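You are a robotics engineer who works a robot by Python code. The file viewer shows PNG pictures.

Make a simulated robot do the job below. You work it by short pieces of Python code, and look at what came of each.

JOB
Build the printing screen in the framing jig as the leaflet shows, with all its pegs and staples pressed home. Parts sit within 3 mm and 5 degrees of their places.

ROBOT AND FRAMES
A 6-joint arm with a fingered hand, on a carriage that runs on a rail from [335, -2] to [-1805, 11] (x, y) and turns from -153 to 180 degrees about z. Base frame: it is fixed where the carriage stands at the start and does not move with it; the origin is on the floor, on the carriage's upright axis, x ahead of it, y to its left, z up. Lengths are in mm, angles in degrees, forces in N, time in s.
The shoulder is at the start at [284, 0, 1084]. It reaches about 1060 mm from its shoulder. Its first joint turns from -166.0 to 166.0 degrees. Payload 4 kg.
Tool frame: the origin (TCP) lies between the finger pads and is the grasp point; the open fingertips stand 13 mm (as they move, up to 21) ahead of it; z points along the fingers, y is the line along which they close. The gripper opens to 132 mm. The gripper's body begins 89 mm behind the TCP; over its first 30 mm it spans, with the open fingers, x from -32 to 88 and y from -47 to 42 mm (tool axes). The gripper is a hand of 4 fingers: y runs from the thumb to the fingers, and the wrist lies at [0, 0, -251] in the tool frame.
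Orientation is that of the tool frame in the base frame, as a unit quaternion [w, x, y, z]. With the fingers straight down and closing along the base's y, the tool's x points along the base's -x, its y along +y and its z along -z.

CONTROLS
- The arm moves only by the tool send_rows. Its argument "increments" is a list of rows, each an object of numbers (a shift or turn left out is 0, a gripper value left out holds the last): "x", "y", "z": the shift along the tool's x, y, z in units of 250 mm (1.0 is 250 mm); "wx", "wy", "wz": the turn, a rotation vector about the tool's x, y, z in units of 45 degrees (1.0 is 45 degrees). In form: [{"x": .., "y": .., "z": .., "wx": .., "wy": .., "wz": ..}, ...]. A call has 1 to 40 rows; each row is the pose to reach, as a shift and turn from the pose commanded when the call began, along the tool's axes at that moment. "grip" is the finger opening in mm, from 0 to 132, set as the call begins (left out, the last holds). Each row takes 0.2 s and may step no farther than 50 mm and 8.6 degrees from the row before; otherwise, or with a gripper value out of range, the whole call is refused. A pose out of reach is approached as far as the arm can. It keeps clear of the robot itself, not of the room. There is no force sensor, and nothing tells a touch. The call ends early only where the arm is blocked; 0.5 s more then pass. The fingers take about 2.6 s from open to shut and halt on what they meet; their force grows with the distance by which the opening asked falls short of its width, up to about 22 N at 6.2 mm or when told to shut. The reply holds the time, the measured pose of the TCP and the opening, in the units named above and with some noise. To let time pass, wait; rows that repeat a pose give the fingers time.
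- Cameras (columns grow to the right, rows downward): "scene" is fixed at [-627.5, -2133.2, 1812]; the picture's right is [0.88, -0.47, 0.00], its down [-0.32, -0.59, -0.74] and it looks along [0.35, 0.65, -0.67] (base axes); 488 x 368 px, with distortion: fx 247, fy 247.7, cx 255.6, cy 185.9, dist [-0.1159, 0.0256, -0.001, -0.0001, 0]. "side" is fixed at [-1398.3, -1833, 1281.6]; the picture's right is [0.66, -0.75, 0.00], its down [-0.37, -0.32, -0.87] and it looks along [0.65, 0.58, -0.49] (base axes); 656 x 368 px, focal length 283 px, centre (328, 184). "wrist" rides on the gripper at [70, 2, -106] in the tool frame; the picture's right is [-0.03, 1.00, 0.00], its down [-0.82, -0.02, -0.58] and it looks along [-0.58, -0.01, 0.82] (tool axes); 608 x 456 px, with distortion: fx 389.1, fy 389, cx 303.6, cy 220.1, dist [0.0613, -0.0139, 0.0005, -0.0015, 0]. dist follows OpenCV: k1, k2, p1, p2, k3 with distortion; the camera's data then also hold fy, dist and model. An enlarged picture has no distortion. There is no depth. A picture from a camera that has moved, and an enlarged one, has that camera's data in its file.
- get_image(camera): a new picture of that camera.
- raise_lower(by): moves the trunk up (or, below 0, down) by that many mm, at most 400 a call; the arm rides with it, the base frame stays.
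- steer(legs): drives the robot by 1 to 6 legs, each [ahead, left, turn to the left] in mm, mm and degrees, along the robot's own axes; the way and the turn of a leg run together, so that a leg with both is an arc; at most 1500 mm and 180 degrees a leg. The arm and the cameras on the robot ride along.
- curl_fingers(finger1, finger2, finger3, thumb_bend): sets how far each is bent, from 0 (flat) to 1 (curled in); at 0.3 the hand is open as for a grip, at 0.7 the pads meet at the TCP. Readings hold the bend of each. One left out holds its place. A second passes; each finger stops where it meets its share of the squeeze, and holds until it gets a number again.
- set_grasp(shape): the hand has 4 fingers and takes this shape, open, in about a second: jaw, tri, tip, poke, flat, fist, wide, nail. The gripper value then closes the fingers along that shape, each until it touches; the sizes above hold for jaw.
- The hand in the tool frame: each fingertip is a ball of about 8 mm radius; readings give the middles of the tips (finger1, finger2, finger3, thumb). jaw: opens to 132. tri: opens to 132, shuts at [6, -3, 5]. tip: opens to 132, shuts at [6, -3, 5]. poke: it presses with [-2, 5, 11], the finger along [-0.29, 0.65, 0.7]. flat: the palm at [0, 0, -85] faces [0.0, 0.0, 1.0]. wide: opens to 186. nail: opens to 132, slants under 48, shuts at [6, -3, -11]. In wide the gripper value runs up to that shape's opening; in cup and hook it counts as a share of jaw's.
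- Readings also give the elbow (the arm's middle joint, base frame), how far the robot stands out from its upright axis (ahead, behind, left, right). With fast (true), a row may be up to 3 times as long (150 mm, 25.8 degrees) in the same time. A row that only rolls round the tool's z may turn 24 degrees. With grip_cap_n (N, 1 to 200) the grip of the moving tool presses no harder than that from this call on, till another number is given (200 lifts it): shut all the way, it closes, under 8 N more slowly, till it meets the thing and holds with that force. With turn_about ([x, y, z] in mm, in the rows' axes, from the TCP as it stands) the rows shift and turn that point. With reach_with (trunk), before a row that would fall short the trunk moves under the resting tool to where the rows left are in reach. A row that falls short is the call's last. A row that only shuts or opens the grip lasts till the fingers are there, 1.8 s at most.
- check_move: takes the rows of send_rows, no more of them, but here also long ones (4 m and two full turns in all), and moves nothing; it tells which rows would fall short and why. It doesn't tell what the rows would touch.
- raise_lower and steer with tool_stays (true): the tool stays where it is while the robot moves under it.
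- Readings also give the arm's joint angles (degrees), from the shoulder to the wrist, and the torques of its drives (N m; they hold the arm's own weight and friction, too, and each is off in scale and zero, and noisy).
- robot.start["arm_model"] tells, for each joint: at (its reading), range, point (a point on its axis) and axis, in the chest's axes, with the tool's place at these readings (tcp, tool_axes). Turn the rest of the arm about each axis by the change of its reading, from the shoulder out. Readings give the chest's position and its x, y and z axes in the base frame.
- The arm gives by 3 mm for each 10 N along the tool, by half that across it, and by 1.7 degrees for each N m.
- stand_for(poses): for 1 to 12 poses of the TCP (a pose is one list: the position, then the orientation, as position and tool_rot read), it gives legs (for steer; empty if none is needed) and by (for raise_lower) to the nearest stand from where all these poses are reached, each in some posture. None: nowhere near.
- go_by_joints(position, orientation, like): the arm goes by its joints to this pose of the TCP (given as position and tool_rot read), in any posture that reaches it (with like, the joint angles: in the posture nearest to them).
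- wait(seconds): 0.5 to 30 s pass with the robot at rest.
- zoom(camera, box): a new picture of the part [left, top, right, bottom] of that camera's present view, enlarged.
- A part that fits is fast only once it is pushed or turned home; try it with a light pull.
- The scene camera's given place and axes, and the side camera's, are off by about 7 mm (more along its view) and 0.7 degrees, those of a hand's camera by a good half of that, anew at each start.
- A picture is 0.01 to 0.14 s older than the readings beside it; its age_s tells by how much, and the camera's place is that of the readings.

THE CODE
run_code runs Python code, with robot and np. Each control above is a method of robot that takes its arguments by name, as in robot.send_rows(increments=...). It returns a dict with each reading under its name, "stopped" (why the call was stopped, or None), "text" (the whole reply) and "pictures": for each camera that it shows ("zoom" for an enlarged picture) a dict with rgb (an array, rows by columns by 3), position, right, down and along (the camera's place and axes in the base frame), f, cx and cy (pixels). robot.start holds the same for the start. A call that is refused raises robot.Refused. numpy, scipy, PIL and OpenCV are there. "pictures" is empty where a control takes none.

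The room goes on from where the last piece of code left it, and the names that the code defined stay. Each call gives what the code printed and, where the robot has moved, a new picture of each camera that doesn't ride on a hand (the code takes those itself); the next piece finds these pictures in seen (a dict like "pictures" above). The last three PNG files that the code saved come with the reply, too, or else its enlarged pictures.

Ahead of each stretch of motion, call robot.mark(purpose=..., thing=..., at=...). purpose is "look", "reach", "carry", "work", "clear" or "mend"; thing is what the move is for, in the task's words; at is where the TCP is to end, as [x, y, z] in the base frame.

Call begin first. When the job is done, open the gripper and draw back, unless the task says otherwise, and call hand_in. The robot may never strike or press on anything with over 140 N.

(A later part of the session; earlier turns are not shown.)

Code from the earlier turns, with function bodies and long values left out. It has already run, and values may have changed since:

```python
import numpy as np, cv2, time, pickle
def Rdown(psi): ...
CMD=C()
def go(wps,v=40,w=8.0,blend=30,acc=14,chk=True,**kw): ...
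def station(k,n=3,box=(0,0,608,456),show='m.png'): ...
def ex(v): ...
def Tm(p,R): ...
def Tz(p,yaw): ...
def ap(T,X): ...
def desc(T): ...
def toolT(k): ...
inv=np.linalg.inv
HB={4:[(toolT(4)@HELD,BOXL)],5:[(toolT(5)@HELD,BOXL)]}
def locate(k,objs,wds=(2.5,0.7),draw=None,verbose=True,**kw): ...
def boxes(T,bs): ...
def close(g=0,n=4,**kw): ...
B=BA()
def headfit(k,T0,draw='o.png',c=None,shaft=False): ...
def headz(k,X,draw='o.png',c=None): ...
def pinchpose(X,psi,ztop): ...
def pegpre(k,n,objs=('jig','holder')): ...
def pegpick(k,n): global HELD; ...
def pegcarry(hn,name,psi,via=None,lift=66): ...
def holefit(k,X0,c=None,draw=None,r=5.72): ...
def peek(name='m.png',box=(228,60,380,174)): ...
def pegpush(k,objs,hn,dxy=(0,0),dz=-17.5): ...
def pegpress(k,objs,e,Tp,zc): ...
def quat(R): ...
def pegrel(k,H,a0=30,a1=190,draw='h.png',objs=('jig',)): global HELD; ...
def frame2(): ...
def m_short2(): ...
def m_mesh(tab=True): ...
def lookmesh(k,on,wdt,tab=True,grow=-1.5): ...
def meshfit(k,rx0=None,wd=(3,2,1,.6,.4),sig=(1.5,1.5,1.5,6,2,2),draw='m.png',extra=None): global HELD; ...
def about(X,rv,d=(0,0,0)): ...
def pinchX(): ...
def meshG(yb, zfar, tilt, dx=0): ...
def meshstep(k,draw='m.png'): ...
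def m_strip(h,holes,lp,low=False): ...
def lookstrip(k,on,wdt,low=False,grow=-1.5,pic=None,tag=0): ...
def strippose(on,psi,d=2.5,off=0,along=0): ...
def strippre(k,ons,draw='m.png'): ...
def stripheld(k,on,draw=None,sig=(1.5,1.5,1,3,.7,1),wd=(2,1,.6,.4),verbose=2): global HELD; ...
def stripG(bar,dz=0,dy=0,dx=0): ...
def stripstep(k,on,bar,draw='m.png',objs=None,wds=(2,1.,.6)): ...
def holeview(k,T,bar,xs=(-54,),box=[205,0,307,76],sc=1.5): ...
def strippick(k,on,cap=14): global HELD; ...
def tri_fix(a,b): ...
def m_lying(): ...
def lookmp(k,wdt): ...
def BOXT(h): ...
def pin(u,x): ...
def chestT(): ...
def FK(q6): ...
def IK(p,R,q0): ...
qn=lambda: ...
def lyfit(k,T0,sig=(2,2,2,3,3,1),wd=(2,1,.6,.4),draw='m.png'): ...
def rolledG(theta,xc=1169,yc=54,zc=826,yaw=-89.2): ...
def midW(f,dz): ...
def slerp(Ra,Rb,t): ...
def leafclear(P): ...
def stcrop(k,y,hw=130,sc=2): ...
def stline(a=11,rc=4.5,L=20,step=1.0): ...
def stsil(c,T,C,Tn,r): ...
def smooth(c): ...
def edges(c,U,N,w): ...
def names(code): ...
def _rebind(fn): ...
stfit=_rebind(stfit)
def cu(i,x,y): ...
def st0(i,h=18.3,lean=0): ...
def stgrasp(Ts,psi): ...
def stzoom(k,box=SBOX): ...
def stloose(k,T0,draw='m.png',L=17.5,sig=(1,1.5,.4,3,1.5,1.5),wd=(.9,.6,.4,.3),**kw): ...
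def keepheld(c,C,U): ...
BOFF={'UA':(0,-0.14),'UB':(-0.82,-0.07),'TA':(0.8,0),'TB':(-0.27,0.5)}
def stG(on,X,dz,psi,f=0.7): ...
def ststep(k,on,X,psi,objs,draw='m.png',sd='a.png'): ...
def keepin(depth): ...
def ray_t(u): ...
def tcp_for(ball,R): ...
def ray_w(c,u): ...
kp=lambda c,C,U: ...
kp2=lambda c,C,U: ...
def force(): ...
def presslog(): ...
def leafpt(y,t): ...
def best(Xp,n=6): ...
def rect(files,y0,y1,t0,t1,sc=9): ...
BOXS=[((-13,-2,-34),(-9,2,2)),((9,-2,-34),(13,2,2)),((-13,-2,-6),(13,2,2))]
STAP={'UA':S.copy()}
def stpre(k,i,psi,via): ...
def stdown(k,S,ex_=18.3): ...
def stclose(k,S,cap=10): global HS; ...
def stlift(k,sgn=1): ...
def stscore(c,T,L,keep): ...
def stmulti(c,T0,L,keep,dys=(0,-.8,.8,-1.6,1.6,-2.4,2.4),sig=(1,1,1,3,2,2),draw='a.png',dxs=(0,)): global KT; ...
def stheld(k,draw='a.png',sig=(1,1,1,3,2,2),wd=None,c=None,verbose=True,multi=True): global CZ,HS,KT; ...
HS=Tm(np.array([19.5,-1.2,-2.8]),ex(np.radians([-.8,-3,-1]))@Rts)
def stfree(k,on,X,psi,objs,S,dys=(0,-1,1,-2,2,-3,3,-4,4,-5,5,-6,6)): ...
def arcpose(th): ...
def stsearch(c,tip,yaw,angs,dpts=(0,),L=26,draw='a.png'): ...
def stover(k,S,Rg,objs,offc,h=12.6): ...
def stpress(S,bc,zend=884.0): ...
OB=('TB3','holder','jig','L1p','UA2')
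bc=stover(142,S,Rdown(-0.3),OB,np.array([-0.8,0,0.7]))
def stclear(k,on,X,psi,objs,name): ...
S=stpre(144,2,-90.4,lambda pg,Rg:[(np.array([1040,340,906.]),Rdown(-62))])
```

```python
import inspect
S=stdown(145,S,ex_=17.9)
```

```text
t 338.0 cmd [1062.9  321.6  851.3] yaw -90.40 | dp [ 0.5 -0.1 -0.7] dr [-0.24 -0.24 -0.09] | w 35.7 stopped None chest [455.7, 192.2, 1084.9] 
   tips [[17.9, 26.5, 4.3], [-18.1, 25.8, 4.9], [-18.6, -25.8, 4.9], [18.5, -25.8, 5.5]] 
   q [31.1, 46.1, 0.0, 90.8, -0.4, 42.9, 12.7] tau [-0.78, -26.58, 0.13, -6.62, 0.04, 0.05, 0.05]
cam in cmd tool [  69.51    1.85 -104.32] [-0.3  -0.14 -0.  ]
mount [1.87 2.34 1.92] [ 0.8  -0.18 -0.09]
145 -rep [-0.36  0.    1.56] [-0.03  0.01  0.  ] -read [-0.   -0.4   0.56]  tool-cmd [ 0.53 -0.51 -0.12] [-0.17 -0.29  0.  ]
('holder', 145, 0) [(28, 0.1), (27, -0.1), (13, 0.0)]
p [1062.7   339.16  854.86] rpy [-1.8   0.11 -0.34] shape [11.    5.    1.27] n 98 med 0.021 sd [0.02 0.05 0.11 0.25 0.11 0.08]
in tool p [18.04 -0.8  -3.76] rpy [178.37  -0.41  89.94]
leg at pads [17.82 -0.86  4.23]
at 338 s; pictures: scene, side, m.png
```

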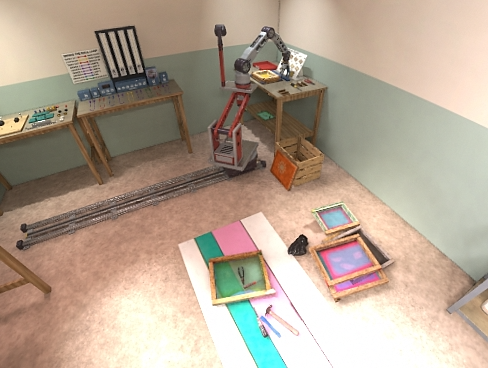

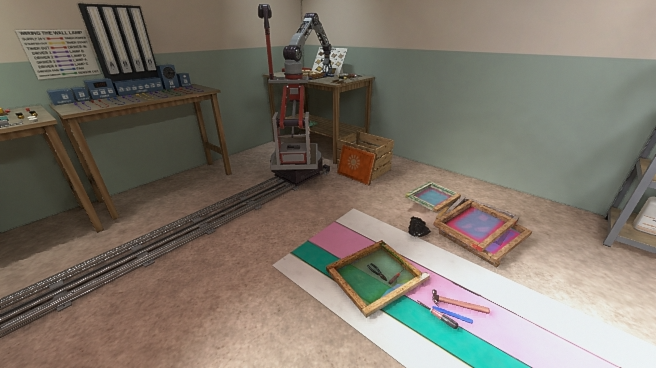

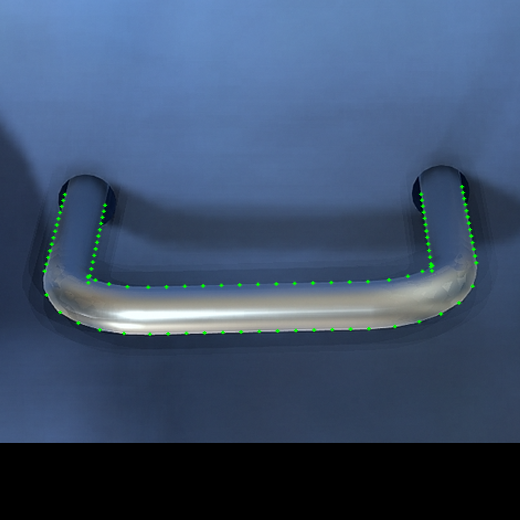

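```python
S=stclose(146,S)
```

```text
t 340.1 cmd [1062.9  321.6  851.3] yaw -90.40 | dp [0.3 2.6 1. ] dr [-0.16 -0.49  0.08] | w 12.1 stopped None chest [455.6, 192.6, 1084.9] 
   tips [[18.1, 13.2, 3.6], [-18.4, 6.5, 3.9], [-17.9, -5.1, 3.8], [19.0, -13.5, 3.4]] 
   q [31.0, 46.1, 0.0, 90.7, -0.3, 42.8, 12.8] tau [3.39, -24.8, -0.03, -5.4, -1.32, 1.06, 0.07]
cam in cmd tool [  72.4     1.73 -106.62] [-0.43 -0.16 -0.01]
held p [14.03 -1.73 -3.99] rpy [-179.6     3.35   88.26] leg at pads [14.1  -1.27  4.  ]
at 340 s; pictures: scene, side, m.png
```

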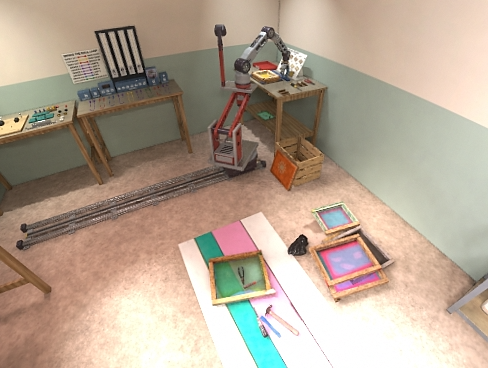

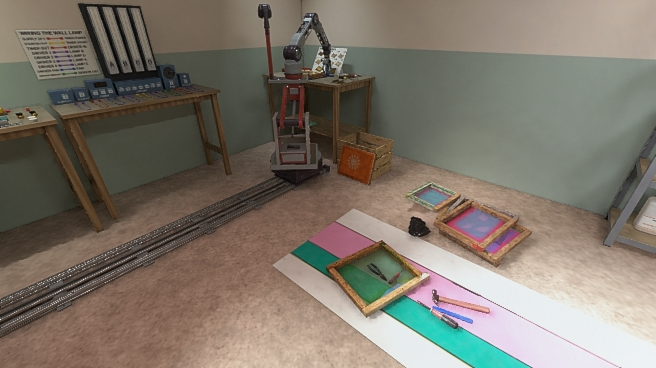

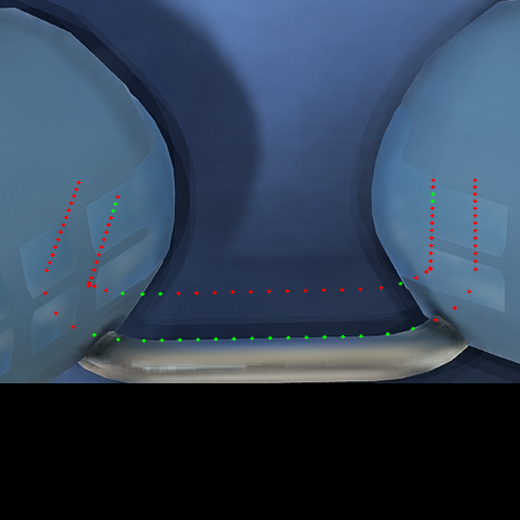

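```python
from PIL import Image
im=robot.get_image(camera='wrist')['pictures']['wrist']['rgb']
Image.fromarray(im).resize((1216,912),Image.LANCZOS).save('a.png')
print(desc(B.obj['holder']['T']))
```

```text
p [1063.27  438.29  836.94] rpy [ 0.   -0.01 -0.36]
at 340 s; pictures: a.png
```

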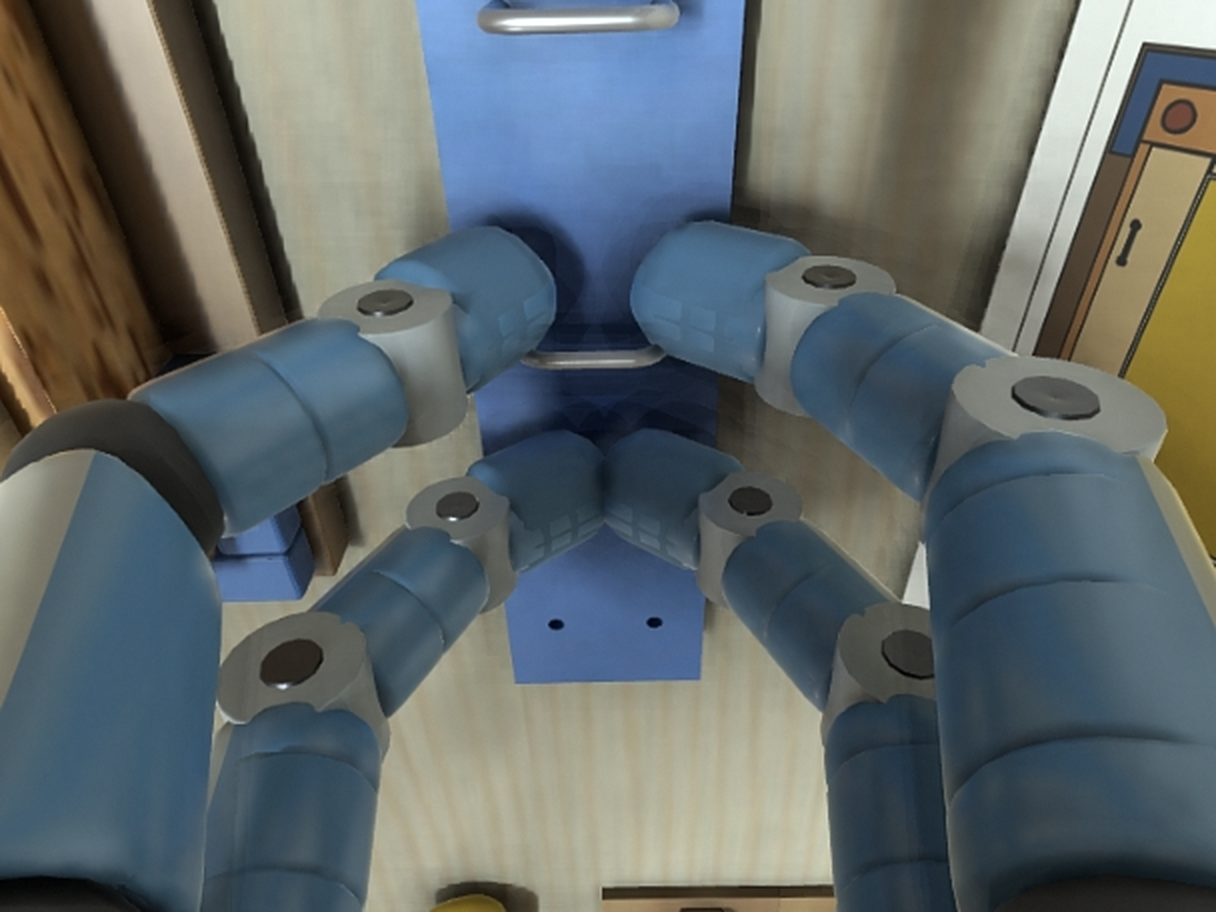

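```python
robot.mark(purpose='mend',thing='staple 3',at=[float(v) for v in CMD.p])
r=close(33,n=2,grip_cap_n=200)
k=147;s=station(k,show=None);B.add_station(k,s)
locate(k,('holder',),draw='a.png')
S0=st0(2,h=18.0,lean=0)
S=stloose(k,S0,sig=(.5,1.5,.4,4,1,1),wd=(1.5,.9,.6,.4,.3));print('leg at pads',ap(inv(toolT(k))@S,[0,0,-8]).round(2))
```

```text
t 341.6 cmd [1062.9  321.6  851.3] yaw -90.40 | dp [ 0.2 -0.3  1.3] dr [-0.24 -0.24 -0.  ] | w 32.4 stopped None chest [455.6, 192.1, 1085.0] 
   tips [[17.9, 25.4, 5.3], [-17.5, 23.9, 4.7], [-18.4, -23.9, 6.6], [18.7, -25.7, 6.1]] 
   q [31.1, 46.0, 0.0, 90.9, -0.4, 42.9, 12.7] tau [-1.25, -26.1, 0.03, -7.1, -0.03, 0.12, 0.04]
cam in cmd tool [  68.9     1.35 -106.12] [-0.38 -0.18  0.03]
mount [1.86 2.34 1.92] [ 0.8  -0.18 -0.09]
147 -rep [-0.32  0.43  0.07] [ 0.01  0.01 -0.  ] -read [-0.06 -0.38 -1.12]  tool-cmd [ 0.18 -0.69  0.2 ] [-0.18 -0.37 -0.04]
('holder', 147, 0) [(25, -0.0), (27, 0.0), (13, -0.0)]
p [1062.78  338.52  854.91] rpy [ 0.1  -0.02 -1.09] shape [11.    5.    1.27] n 98 med 0.019 sd [0.02 0.06 0.12 0.27 0.11 0.08]
in tool p [17.59 -0.38 -3.49] rpy [-179.73   -0.36   90.65]
leg at pads [17.63 -0.42  4.51]
at 342 s; pictures: scene, side, a.png, m.png
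```

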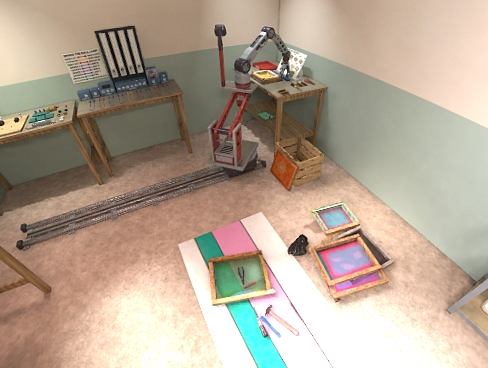

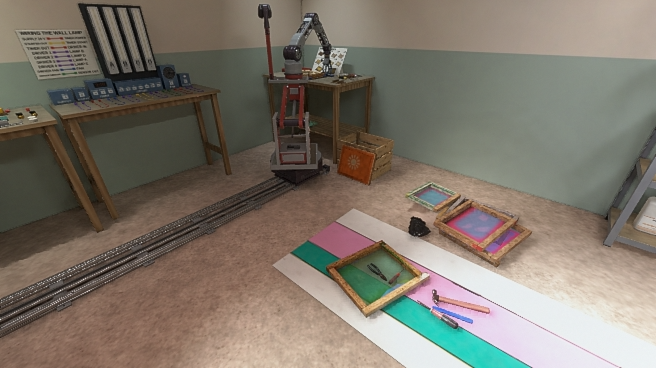

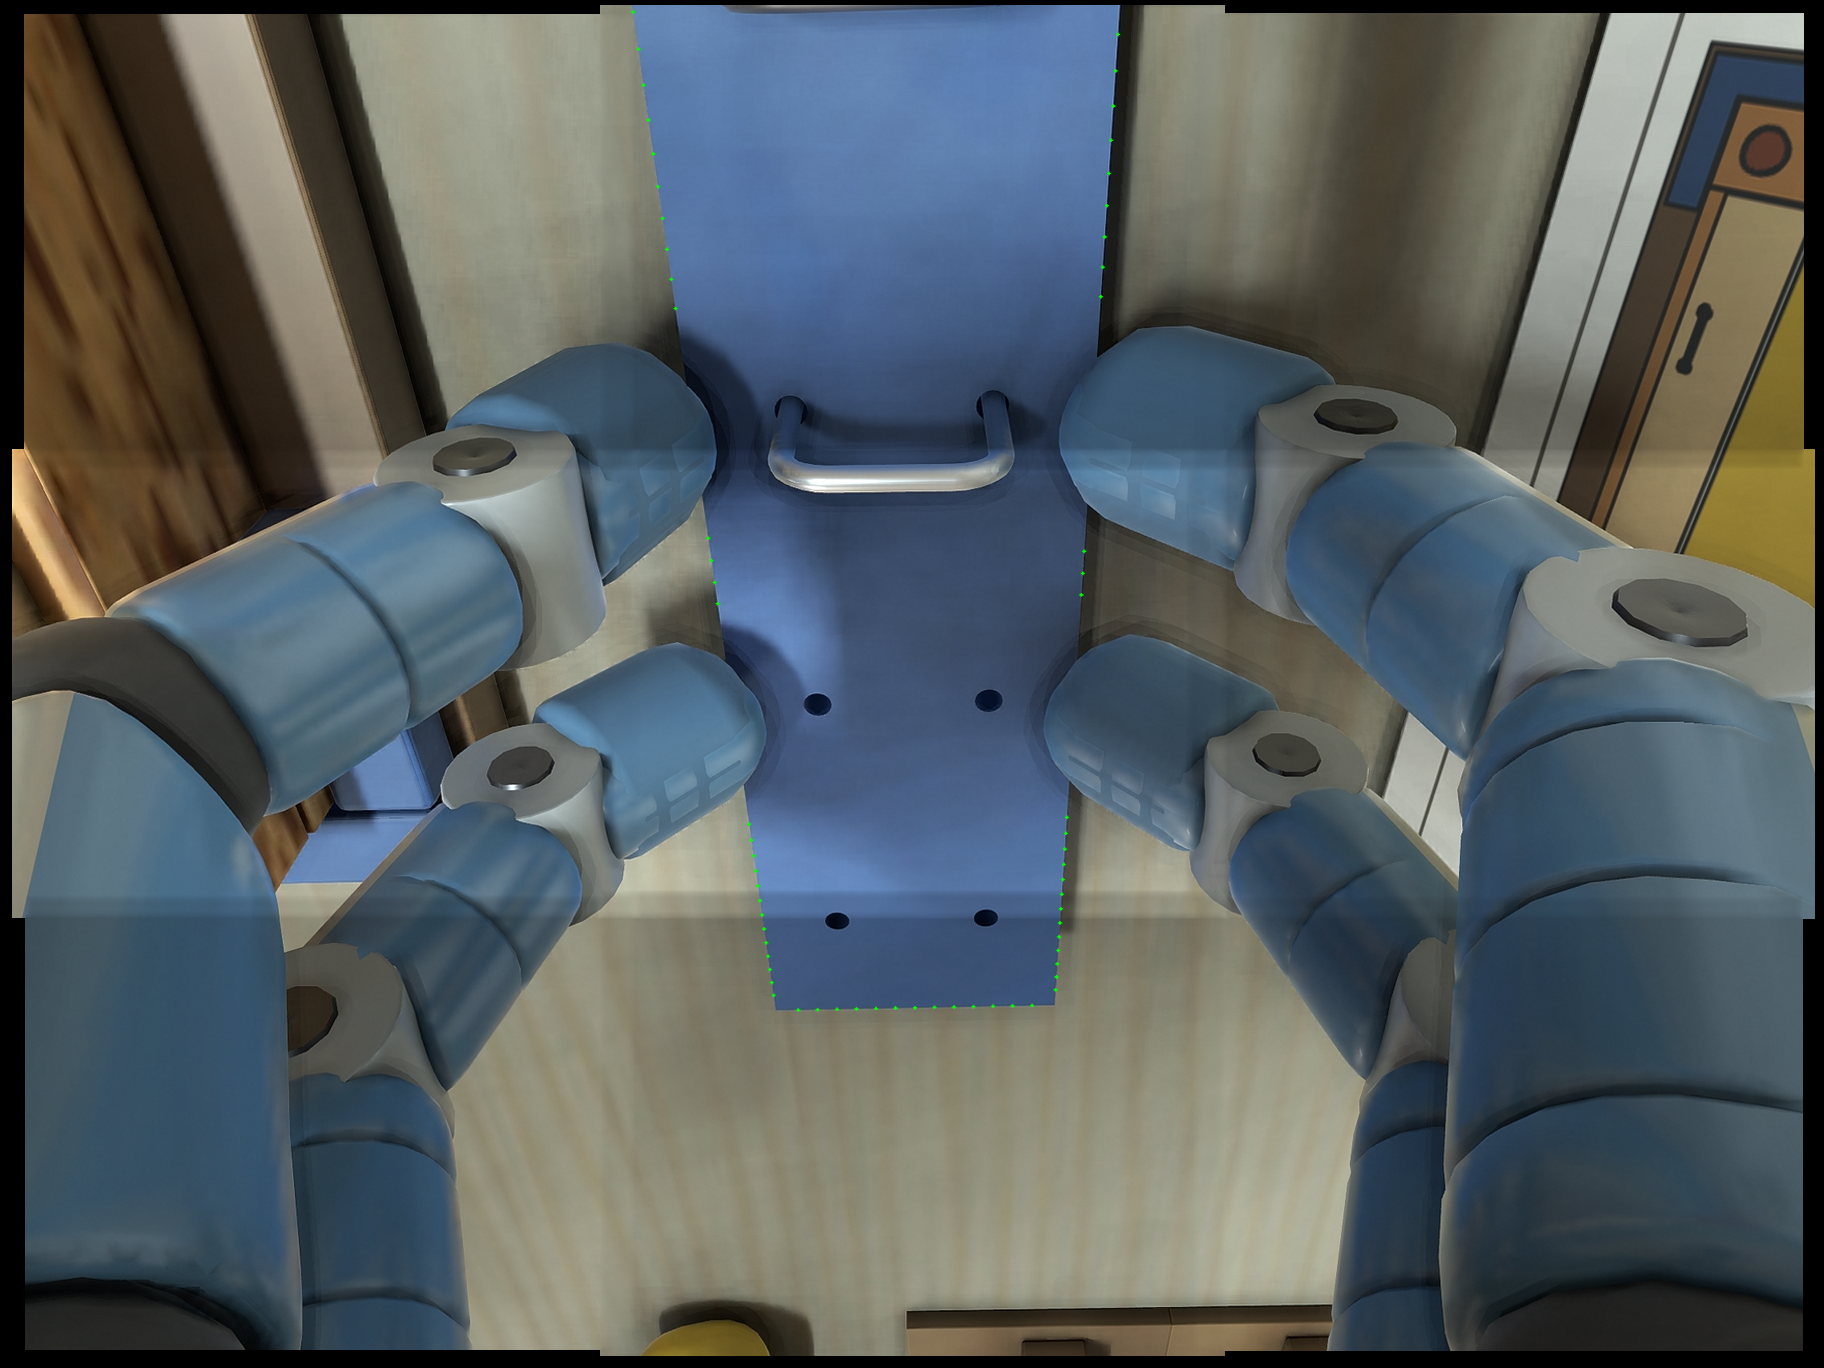

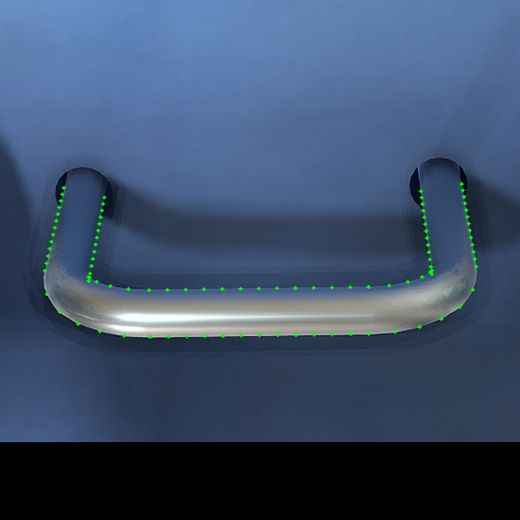

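```python
r=go([(CMD.p+CMD.R@np.array([-0.5,-0.4,0.5]),CMD.R)],v=5,w=3,acc=5)
k=148;s=station(k,show=None);B.add_station(k,s)
locate(k,('holder',),draw=None)
S=stloose(k,S,sig=(.3,.5,.3,2,1,1));print('leg at pads',ap(inv(toolT(k))@S,[0,0,-8]).round(2), ap(inv(toolT(k))@S,[11,0,-8]).round(2), ap(inv(toolT(k))@S,[-11,0,-8]).round(2))
```

```text
t 342.1 cmd [1062.5  321.1  850.8] yaw -90.40 | dp [ 0.1 -0.5 -0.2] dr [-0.24 -0.24 -0.  ] | w 31.9 stopped None chest [455.6, 192.1, 1085.0] 
   tips [[17.9, 25.4, 5.3], [-17.5, 23.9, 4.7], [-18.4, -23.9, 6.6], [19.0, -25.0, 6.3]] 
   q [31.2, 46.0, 0.0, 91.0, -0.4, 42.8, 12.7] tau [-0.8, -26.53, -0.05, -6.67, 0.05, -0.02, 0.04]
cam in cmd tool [  68.7     1.56 -107.52] [-0.33 -0.17 -0.01]
mount [1.86 2.34 1.92] [ 0.8  -0.18 -0.09]
148 -rep [-0.48  0.36 -0.75] [ 0.01  0.01 -0.  ] -read [ 0.04 -0.44  0.94]  tool-cmd [ 0.18 -0.95  0.77] [-0.17 -0.32  0.01]
('holder', 148, 0) [(25, 0.0), (25, -0.0), (13, -0.0)]
p [1062.81  338.47  854.89] rpy [ 0.14  0.06 -1.1 ] shape [11.    5.    1.27] n 98 med 0.017 sd [0.02 0.06 0.11 0.26 0.11 0.08]
in tool p [18.3   0.06 -3.4 ] rpy [-179.7    -0.39   90.7 ]
leg at pads [18.34  0.01  4.6 ] [18.2  11.01  4.68] [ 18.47 -10.99   4.53]
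at 342 s; pictures: scene, side, m.png
```

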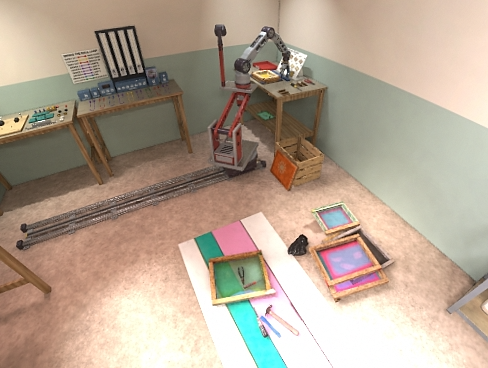

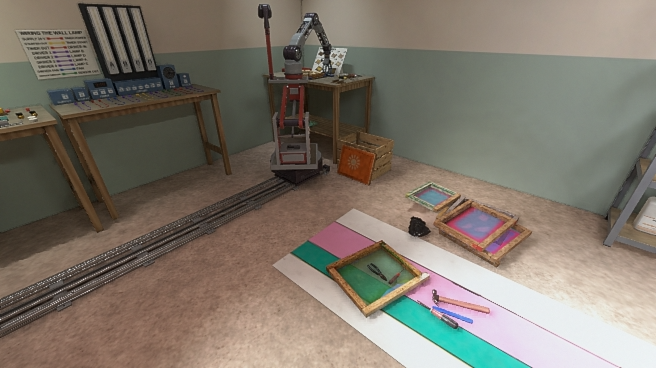

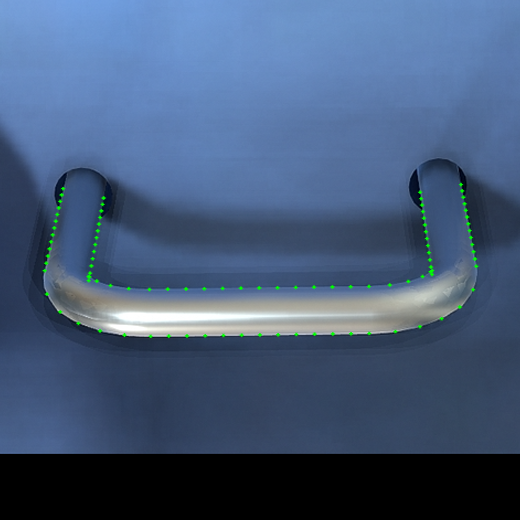

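```python
robot.mark(purpose='reach',thing='staple 3',at=[float(v) for v in CMD.p])
S=stclose(149,S,cap=5)
```

```text
t 344.0 cmd [1062.5  321.1  850.8] yaw -90.40 | dp [ 0.2 -0.6 -0.3] dr [-0.24 -0.24 -0.  ] | w 12.4 stopped None chest [455.6, 192.1, 1084.9] 
   tips [[17.7, 17.6, 5.4], [-18.3, 6.4, 4.9], [-17.8, -5.0, 5.1], [18.0, -17.6, 4.8]] 
   q [31.2, 46.0, 0.0, 91.0, -0.4, 42.8, 12.7] tau [-1.17, -26.06, 0.14, -7.05, 0.02, 0.1, 0.05]
cam in cmd tool [  68.7     1.66 -107.42] [-0.34 -0.18 -0.01]
held p [18.34  0.02 -4.37] rpy [179.12  -0.34  92.41] leg at pads [18.22 -0.03  3.63]
at 344 s; pictures: scene, side, m.png
```

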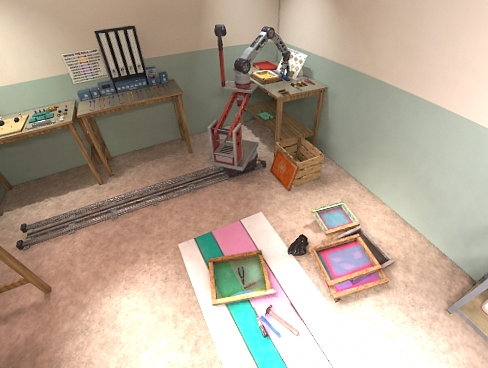

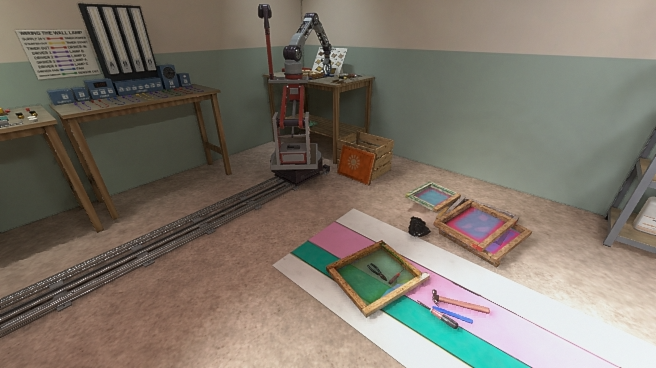

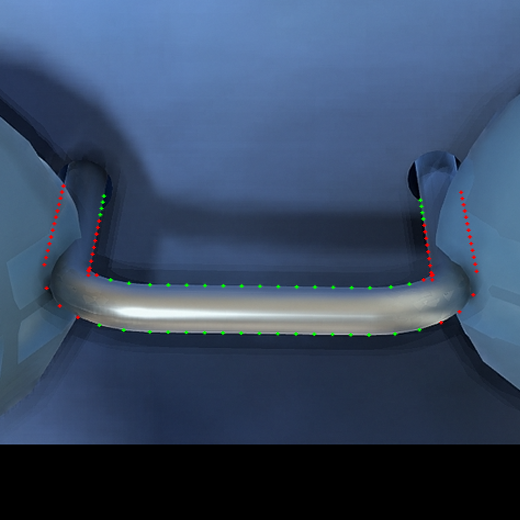

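```python
HS=Tm([18.4,0,-3.4],ex(np.radians([0,0,0]))@HS[:3,:3])
robot.mark(purpose='carry',thing='staple 3',at=[761.9,375.7,905.])
def stlift(k,sgn=1,dy=-0.3):
    r=go([(CMD.p+[0.2,dy*sgn,18],CMD.R),(CMD.p+[0,dy*sgn,58],CMD.R)],v=10,w=3,acc=4,blend=3)
    s=station(k,show=None);B.add_station(k,s)
    S=stheld(k,wd=(1.2,.8,.5,.4,.3),sig=(1.5,1.5,1,3,2,2));print('leg at pads',ap(HS,[0,0,-8]).round(2));B.cam.pop(k)
stlift(150)
```

```text
t 346.1 cmd [1062.5  320.8  908.8] yaw -90.40 | dp [1.3 0.6 1. ] dr [-0.24 -0.24 -0.  ] | w 11.9 stopped None chest [455.6, 192.2, 1084.9] 
   tips [[17.7, 17.6, 5.4], [-18.3, 6.4, 4.9], [-17.8, -5.0, 5.1], [18.0, -17.6, 4.8]] 
   q [31.1, 41.1, 0.0, 89.9, -0.4, 48.8, 12.7] tau [-1.19, -24.89, 0.1, -7.48, 0.0, 0.0, 0.11]
cam in cmd tool [  69.6     1.55 -107.42] [-0.33 -0.12 -0.12]
scores [np.float64(13.7), np.float64(13.7), np.float64(10.4), np.float64(9.9), np.float64(9.1), np.float64(8.8), np.float64(8.0)]
held p [18.52  0.17 -4.19] rpy [178.88   0.17  97.76] tips [17.86  0.18 29.1 ] pads [18.36  0.17  3.81]
leg at pads [18.36  0.17  3.81]
at 346 s; pictures: scene, side, a.png
```

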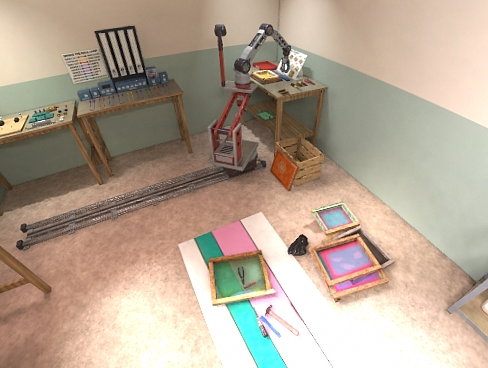

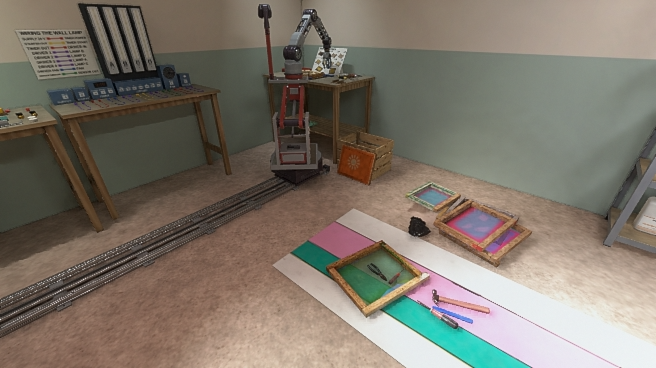

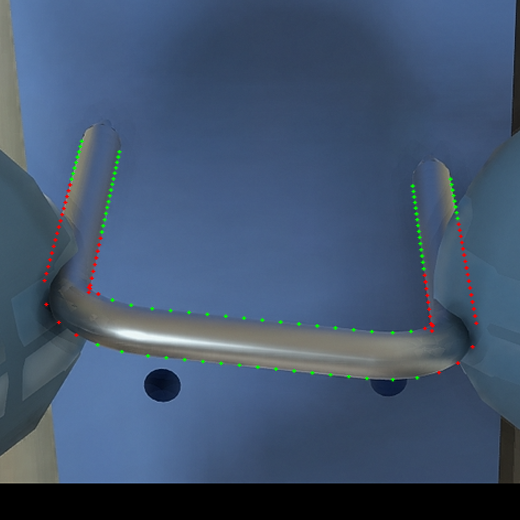

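```python
r=robot.wait(seconds=0.5);print(r['text'][:200])
k=150;s=station(k,show=None);B.add_station(k,s)
S=stheld(k,wd=(1.2,.8,.5,.4,.3),sig=(1.5,1.5,1,3,2,2));B.cam.pop(k)
```

```text
clock: 346.6
position: [1063.7, 321.6, 909.4]
tool_rot: [0.003, 0.71, 0.705, 0.0]
gripper_width: 11.9
shape: tri
bend: [0.64, 0.7, 0.71, 0.65]
fingertips: [[17.7, 17.6, 5.4], [-18.3, 6.4, 4.9], [-17.8
cam in cmd tool [  69.9     1.45 -107.02] [-0.31 -0.12 -0.12]
scores [np.float64(13.7), np.float64(13.7), np.float64(12.7), np.float64(10.1), np.float64(10.0), np.float64(9.9), np.float64(9.5)]
held p [18.5   0.17 -4.16] rpy [178.92   0.17  97.77] tips [17.87  0.18 29.14] pads [18.35  0.17  3.84]
at 347 s; pictures: scene, side, a.png
```

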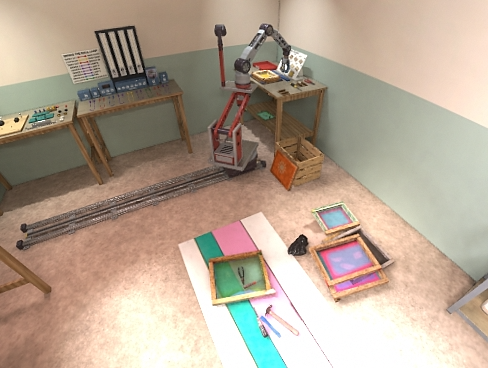

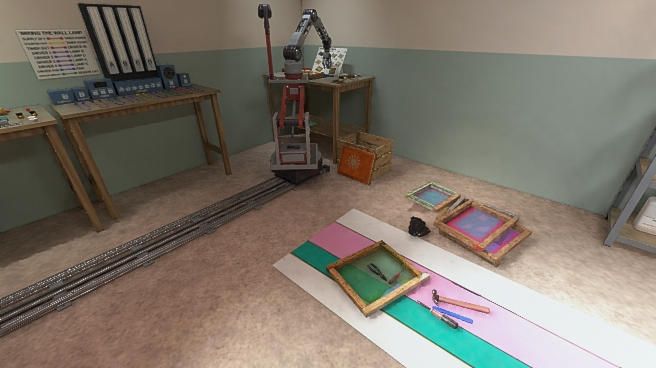

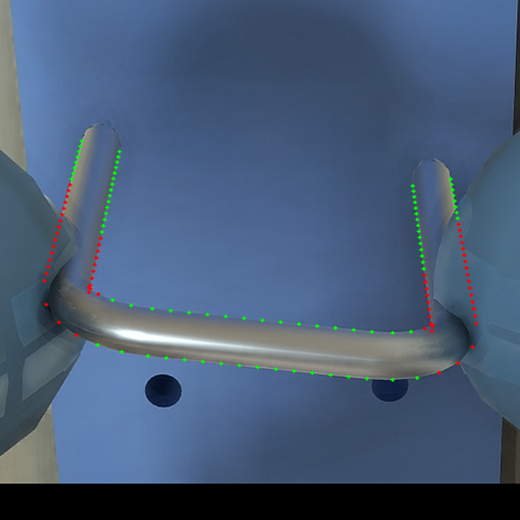

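```python
G=stG('TA',65,6,0);Tt=G@inv(HS);print(desc(G),desc(Tt))
pt,Rt=Tt[:3,3],Tt[:3,:3]
p0=CMD.p.copy();R0=CMD.R.copy()
wps=[(np.r_[p0[0]-20,p0[1]+2,934.],slerp(R0,Rt,0.08)),(np.r_[pt[0]+14,pt[1]-3,934.],slerp(R0,Rt,0.97)),(pt+[0,0,12],Rt),(pt,Rt)]
r=go(wps,v=32,w=7.5,blend=14,acc=9)
OA=('TA','jig','L2p','UA2')
S,G=ststep(151,'TA',65,0,OA)
```

```text
p [762.18 375.57 912.35] rpy [ 0.    0.   89.78] p [780.46 377.82 907.85] rpy [-179.98   -1.09 -172.44]
t 350.4 cmd [780.5 377.8 907.8] yaw 7.56 | dp [-0.8 -0.5 -1.5] dr [ 0.09 -0.05  0.01] | w 12.2 stopped None chest [455.7, 192.1, 1084.9] 
   tips [[18.5, 19.6, 6.3], [-18.3, 6.4, 4.9], [-17.8, -5.0, 5.1], [18.0, -15.8, 4.4]] 
   q [13.8, 18.3, 0.0, 134.7, 1.1, 28.0, -69.1] tau [-0.61, -14.77, 0.09, -5.3, 0.08, 0.2, 0.04]
cam in cmd tool [  68.79    1.95 -105.57] [-0.12 -0.02  0.13]
scores [np.float64(13.8), np.float64(11.4), np.float64(10.7), np.float64(10.7), np.float64(9.0), np.float64(8.9), np.float64(8.4)]
mount [1.86 2.33 1.92] [ 0.8  -0.18 -0.09]
151 -rep [-1.04 -0.36 -0.62] [ 0.01 -0.   -0.  ] -read [0.58 0.8  0.31]  tool-cmd [-0.17  0.28 -1.24] [ 0.13 -0.01 -0.14]
('TA', 151, 0) [(5, -0.4), (14, 0.2), (14, 0.1), (50, -0.0), (9, 0.2), (9, -0.1)]
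('jig', 151, 0) [(15, 0.0), None, (4, 0.6), (9, 0.6)]
('L2p', 151, 0) [(56, -0.0), (2, 0.6)]
('UA2', 151, 0) [(11, 0.0), (9, 0.3), (2, -0.1)]
scores [np.float64(13.8), np.float64(11.3), np.float64(11.0), np.float64(10.7), np.float64(10.4), np.float64(8.9), np.float64(8.5)]
held p [18.67  1.65 -4.88] rpy [178.73  -2.73  99.12] tips [18.2  -0.03 28.38] pads [18.56  1.25  3.11]
tips off [-0.51  0.12  5.46] deg [-2.79 -0.16 -1.41]
at 350 s; pictures: scene, side, m.png, a.png
```

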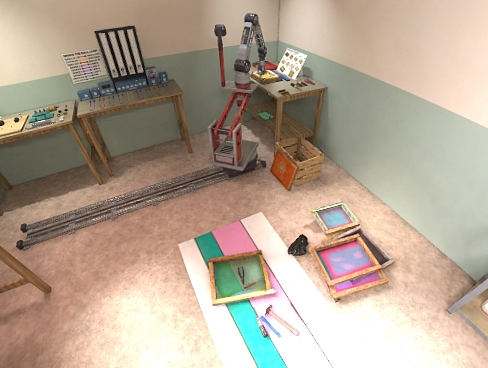

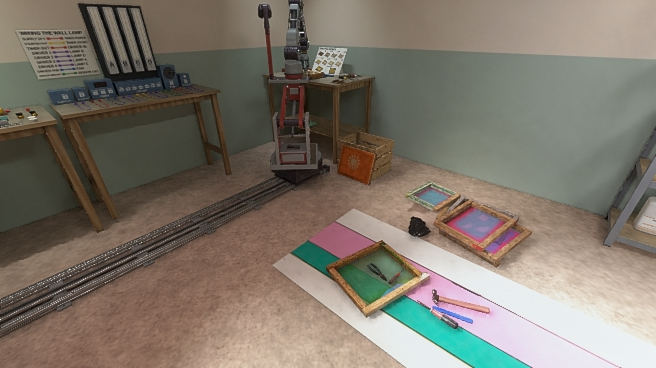

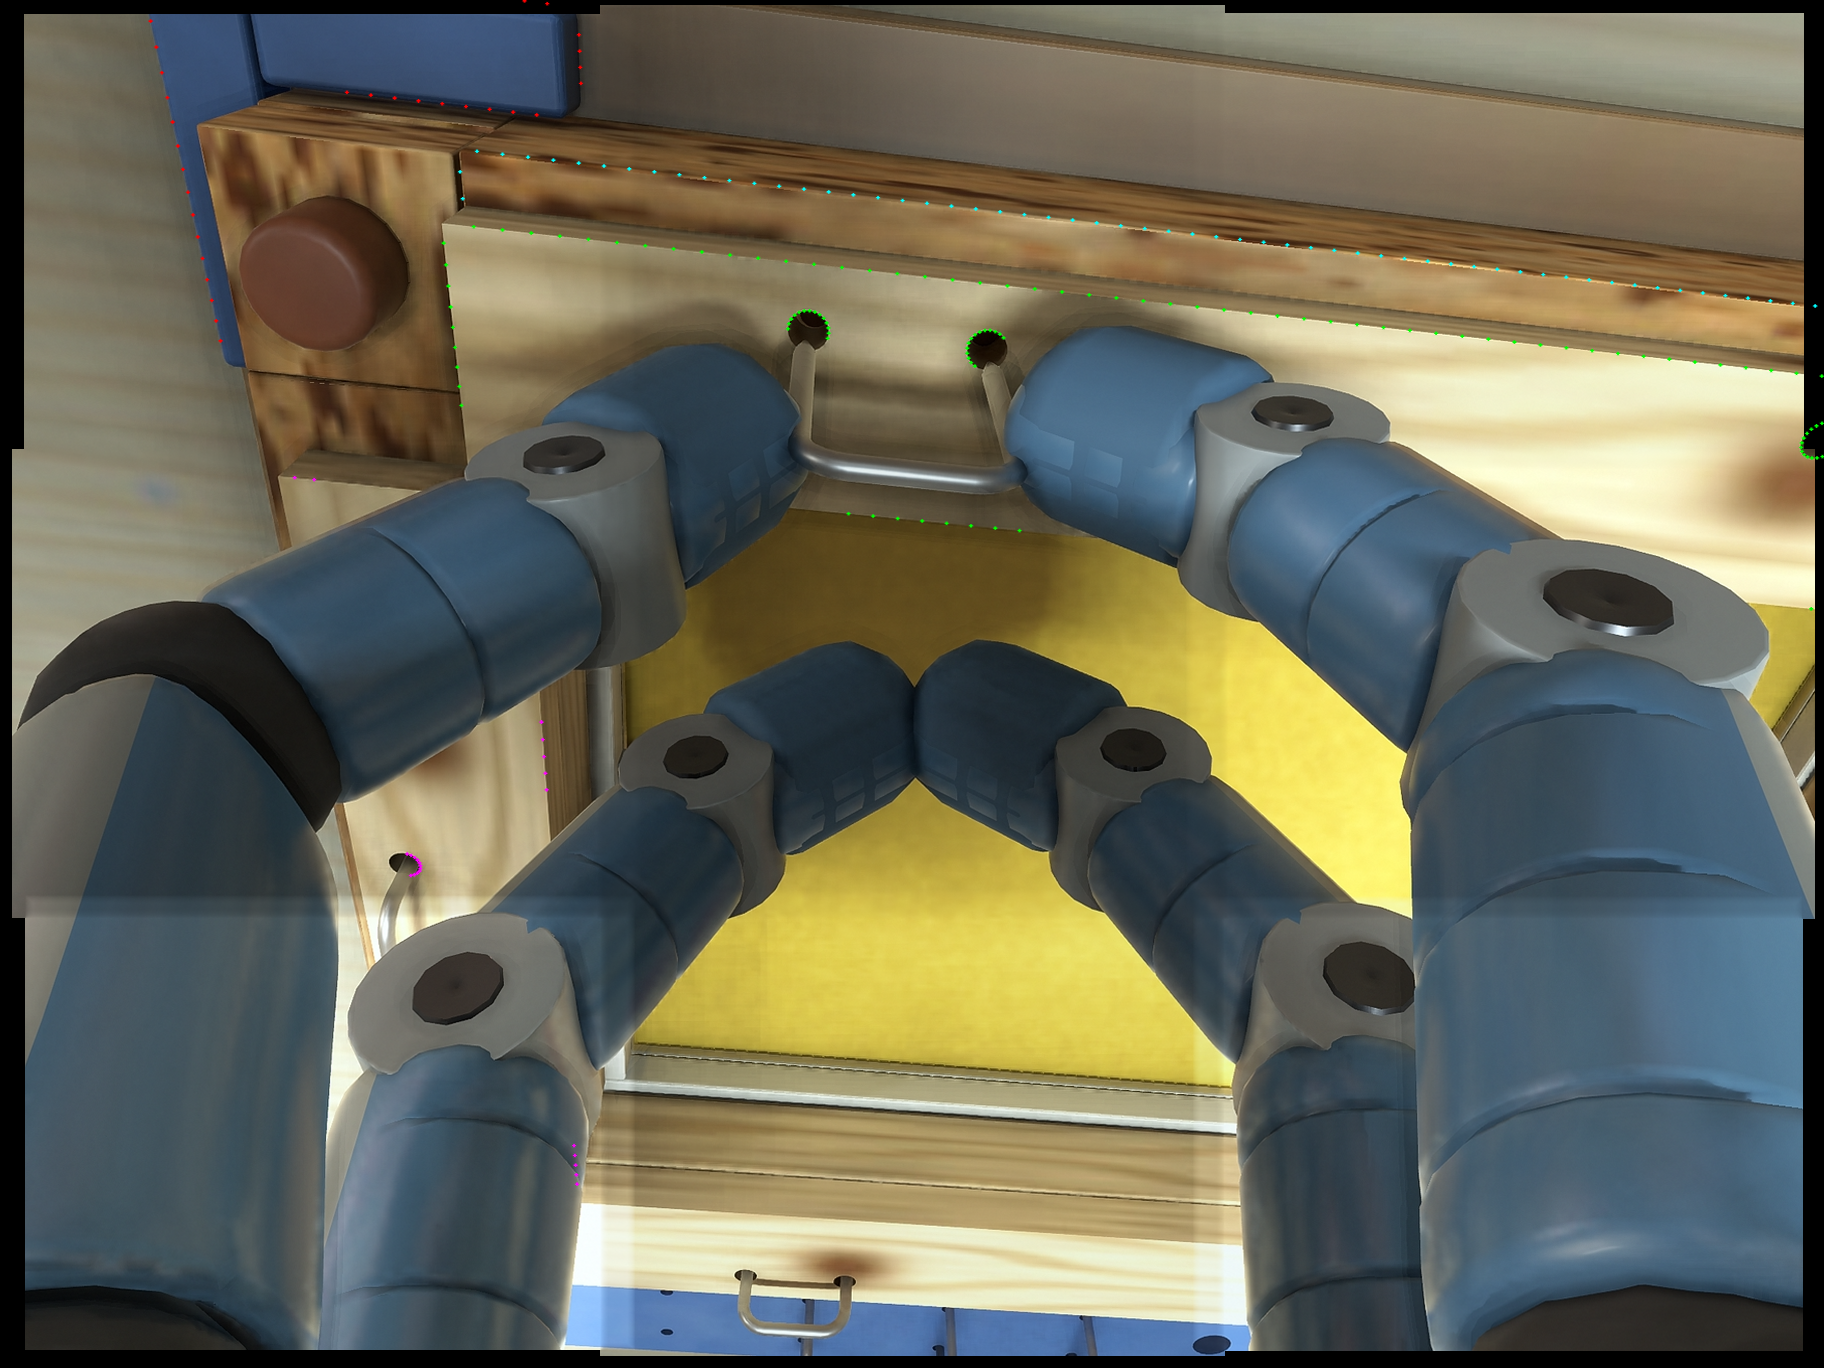

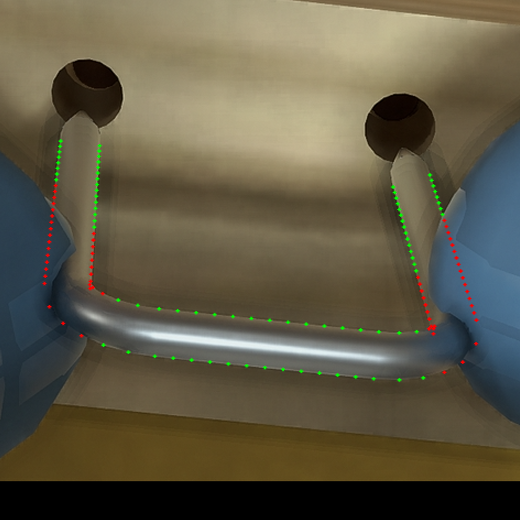

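```python
print(desc(B.obj['L2p']['T']),desc(B.obj['TA']['T']))
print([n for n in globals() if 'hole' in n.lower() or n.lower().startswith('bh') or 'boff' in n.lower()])
c=stzoom(151,[255,92,345,130])
print(type(c), c.keys() if isinstance(c,dict) else dir(c))
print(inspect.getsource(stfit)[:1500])
```

```text
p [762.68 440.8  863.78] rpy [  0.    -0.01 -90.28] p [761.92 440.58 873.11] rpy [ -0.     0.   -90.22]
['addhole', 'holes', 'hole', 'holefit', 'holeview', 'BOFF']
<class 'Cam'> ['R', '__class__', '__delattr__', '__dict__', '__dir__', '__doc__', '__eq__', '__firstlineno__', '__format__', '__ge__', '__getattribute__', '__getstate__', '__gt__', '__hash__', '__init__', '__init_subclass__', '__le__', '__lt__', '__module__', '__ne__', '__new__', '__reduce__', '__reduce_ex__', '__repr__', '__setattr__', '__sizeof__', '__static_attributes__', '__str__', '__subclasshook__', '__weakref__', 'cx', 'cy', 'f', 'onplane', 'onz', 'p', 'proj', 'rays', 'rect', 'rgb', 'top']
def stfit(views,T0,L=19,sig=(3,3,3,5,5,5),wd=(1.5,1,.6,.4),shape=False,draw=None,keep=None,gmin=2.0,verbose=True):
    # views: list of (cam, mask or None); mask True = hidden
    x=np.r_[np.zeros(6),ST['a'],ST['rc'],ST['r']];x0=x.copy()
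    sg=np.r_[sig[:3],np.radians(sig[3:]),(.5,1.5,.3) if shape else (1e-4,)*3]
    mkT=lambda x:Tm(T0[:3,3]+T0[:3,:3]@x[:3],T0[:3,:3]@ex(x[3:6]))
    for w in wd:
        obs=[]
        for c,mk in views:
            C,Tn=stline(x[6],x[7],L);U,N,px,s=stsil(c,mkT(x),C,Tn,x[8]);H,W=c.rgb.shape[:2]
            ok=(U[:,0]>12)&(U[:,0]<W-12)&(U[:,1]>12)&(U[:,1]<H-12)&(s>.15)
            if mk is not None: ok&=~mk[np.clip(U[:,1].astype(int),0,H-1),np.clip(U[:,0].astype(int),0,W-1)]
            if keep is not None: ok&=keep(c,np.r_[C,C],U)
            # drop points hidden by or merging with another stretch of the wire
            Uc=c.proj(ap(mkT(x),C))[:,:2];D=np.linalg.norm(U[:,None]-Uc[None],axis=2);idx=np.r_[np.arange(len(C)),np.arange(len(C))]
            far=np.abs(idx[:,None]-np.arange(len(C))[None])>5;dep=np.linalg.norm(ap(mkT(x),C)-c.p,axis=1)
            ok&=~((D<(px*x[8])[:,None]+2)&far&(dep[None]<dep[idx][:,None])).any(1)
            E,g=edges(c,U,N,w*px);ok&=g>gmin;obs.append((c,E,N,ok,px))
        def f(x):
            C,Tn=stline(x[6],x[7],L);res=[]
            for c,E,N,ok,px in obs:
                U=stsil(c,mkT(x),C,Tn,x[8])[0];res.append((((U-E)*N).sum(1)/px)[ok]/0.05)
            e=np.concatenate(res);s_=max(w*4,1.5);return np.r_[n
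at 350 s; pictures: 2162_zoom.png
```

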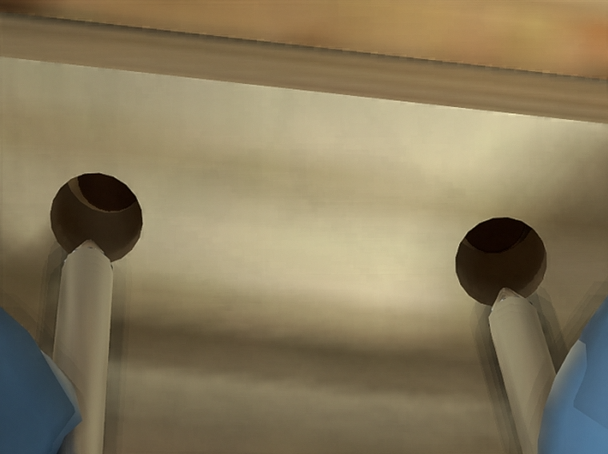

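```python
import cv2
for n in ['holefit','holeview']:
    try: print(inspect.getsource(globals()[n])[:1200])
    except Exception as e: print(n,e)
def bholes(c,on,bar,X,name='a.png',zs=(868.0,),rb=1.75,sc=3,off=None):
    T=B.obj[on]['T'];im=np.clip((c.rgb.astype(float)/255)**0.55*255*1.15,0,255).astype(np.uint8);im=cv2.resize(im,None,fx=sc,fy=sc,interpolation=cv2.INTER_CUBIC)
    th=np.linspace(0,2*np.pi,36,endpoint=False);off=BOFF[on] if off is None else off
    for s_ in (-11,11):
        p=ap(T,[X+s_,0,0])
        for (cc,r,col) in [(p,2.75,(0,255,0)),(p+[0,0,-4],2.75,(0,255,255))]+[(np.r_[p[:2]+off,z],rb,(255,0,0)) for z in zs]:
            U=c.proj(cc+r*np.c_[np.cos(th),np.sin(th),0*th])[:,:2]
            for u in U: cv2.circle(im,(int(round((u[0]+.5)*sc)),int(round((u[1]+.5)*sc))),1,col,-1)
    Image.fromarray(im).save(name)
bholes(c,'TA','L2p',65)
print({k:v for k,v in B.obj['TA'].items() if k not in ('T','edges')}.keys())
```

```text
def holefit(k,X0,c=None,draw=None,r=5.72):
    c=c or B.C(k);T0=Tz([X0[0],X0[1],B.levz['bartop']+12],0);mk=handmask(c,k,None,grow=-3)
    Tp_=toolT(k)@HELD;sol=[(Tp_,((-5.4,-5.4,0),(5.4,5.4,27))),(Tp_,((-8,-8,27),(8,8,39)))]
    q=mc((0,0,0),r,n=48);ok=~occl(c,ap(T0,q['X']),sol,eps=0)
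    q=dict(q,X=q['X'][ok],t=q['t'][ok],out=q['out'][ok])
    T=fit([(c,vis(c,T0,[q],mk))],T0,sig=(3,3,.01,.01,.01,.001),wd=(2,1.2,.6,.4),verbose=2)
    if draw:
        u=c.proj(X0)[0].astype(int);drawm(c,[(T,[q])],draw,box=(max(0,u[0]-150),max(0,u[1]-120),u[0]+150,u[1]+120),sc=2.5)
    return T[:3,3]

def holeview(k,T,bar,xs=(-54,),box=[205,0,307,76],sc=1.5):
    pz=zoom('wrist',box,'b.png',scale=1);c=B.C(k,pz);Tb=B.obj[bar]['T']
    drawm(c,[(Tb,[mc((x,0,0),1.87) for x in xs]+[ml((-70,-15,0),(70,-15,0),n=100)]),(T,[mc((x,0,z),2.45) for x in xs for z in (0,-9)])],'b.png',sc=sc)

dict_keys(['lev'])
at 350 s; pictures: a.png
```

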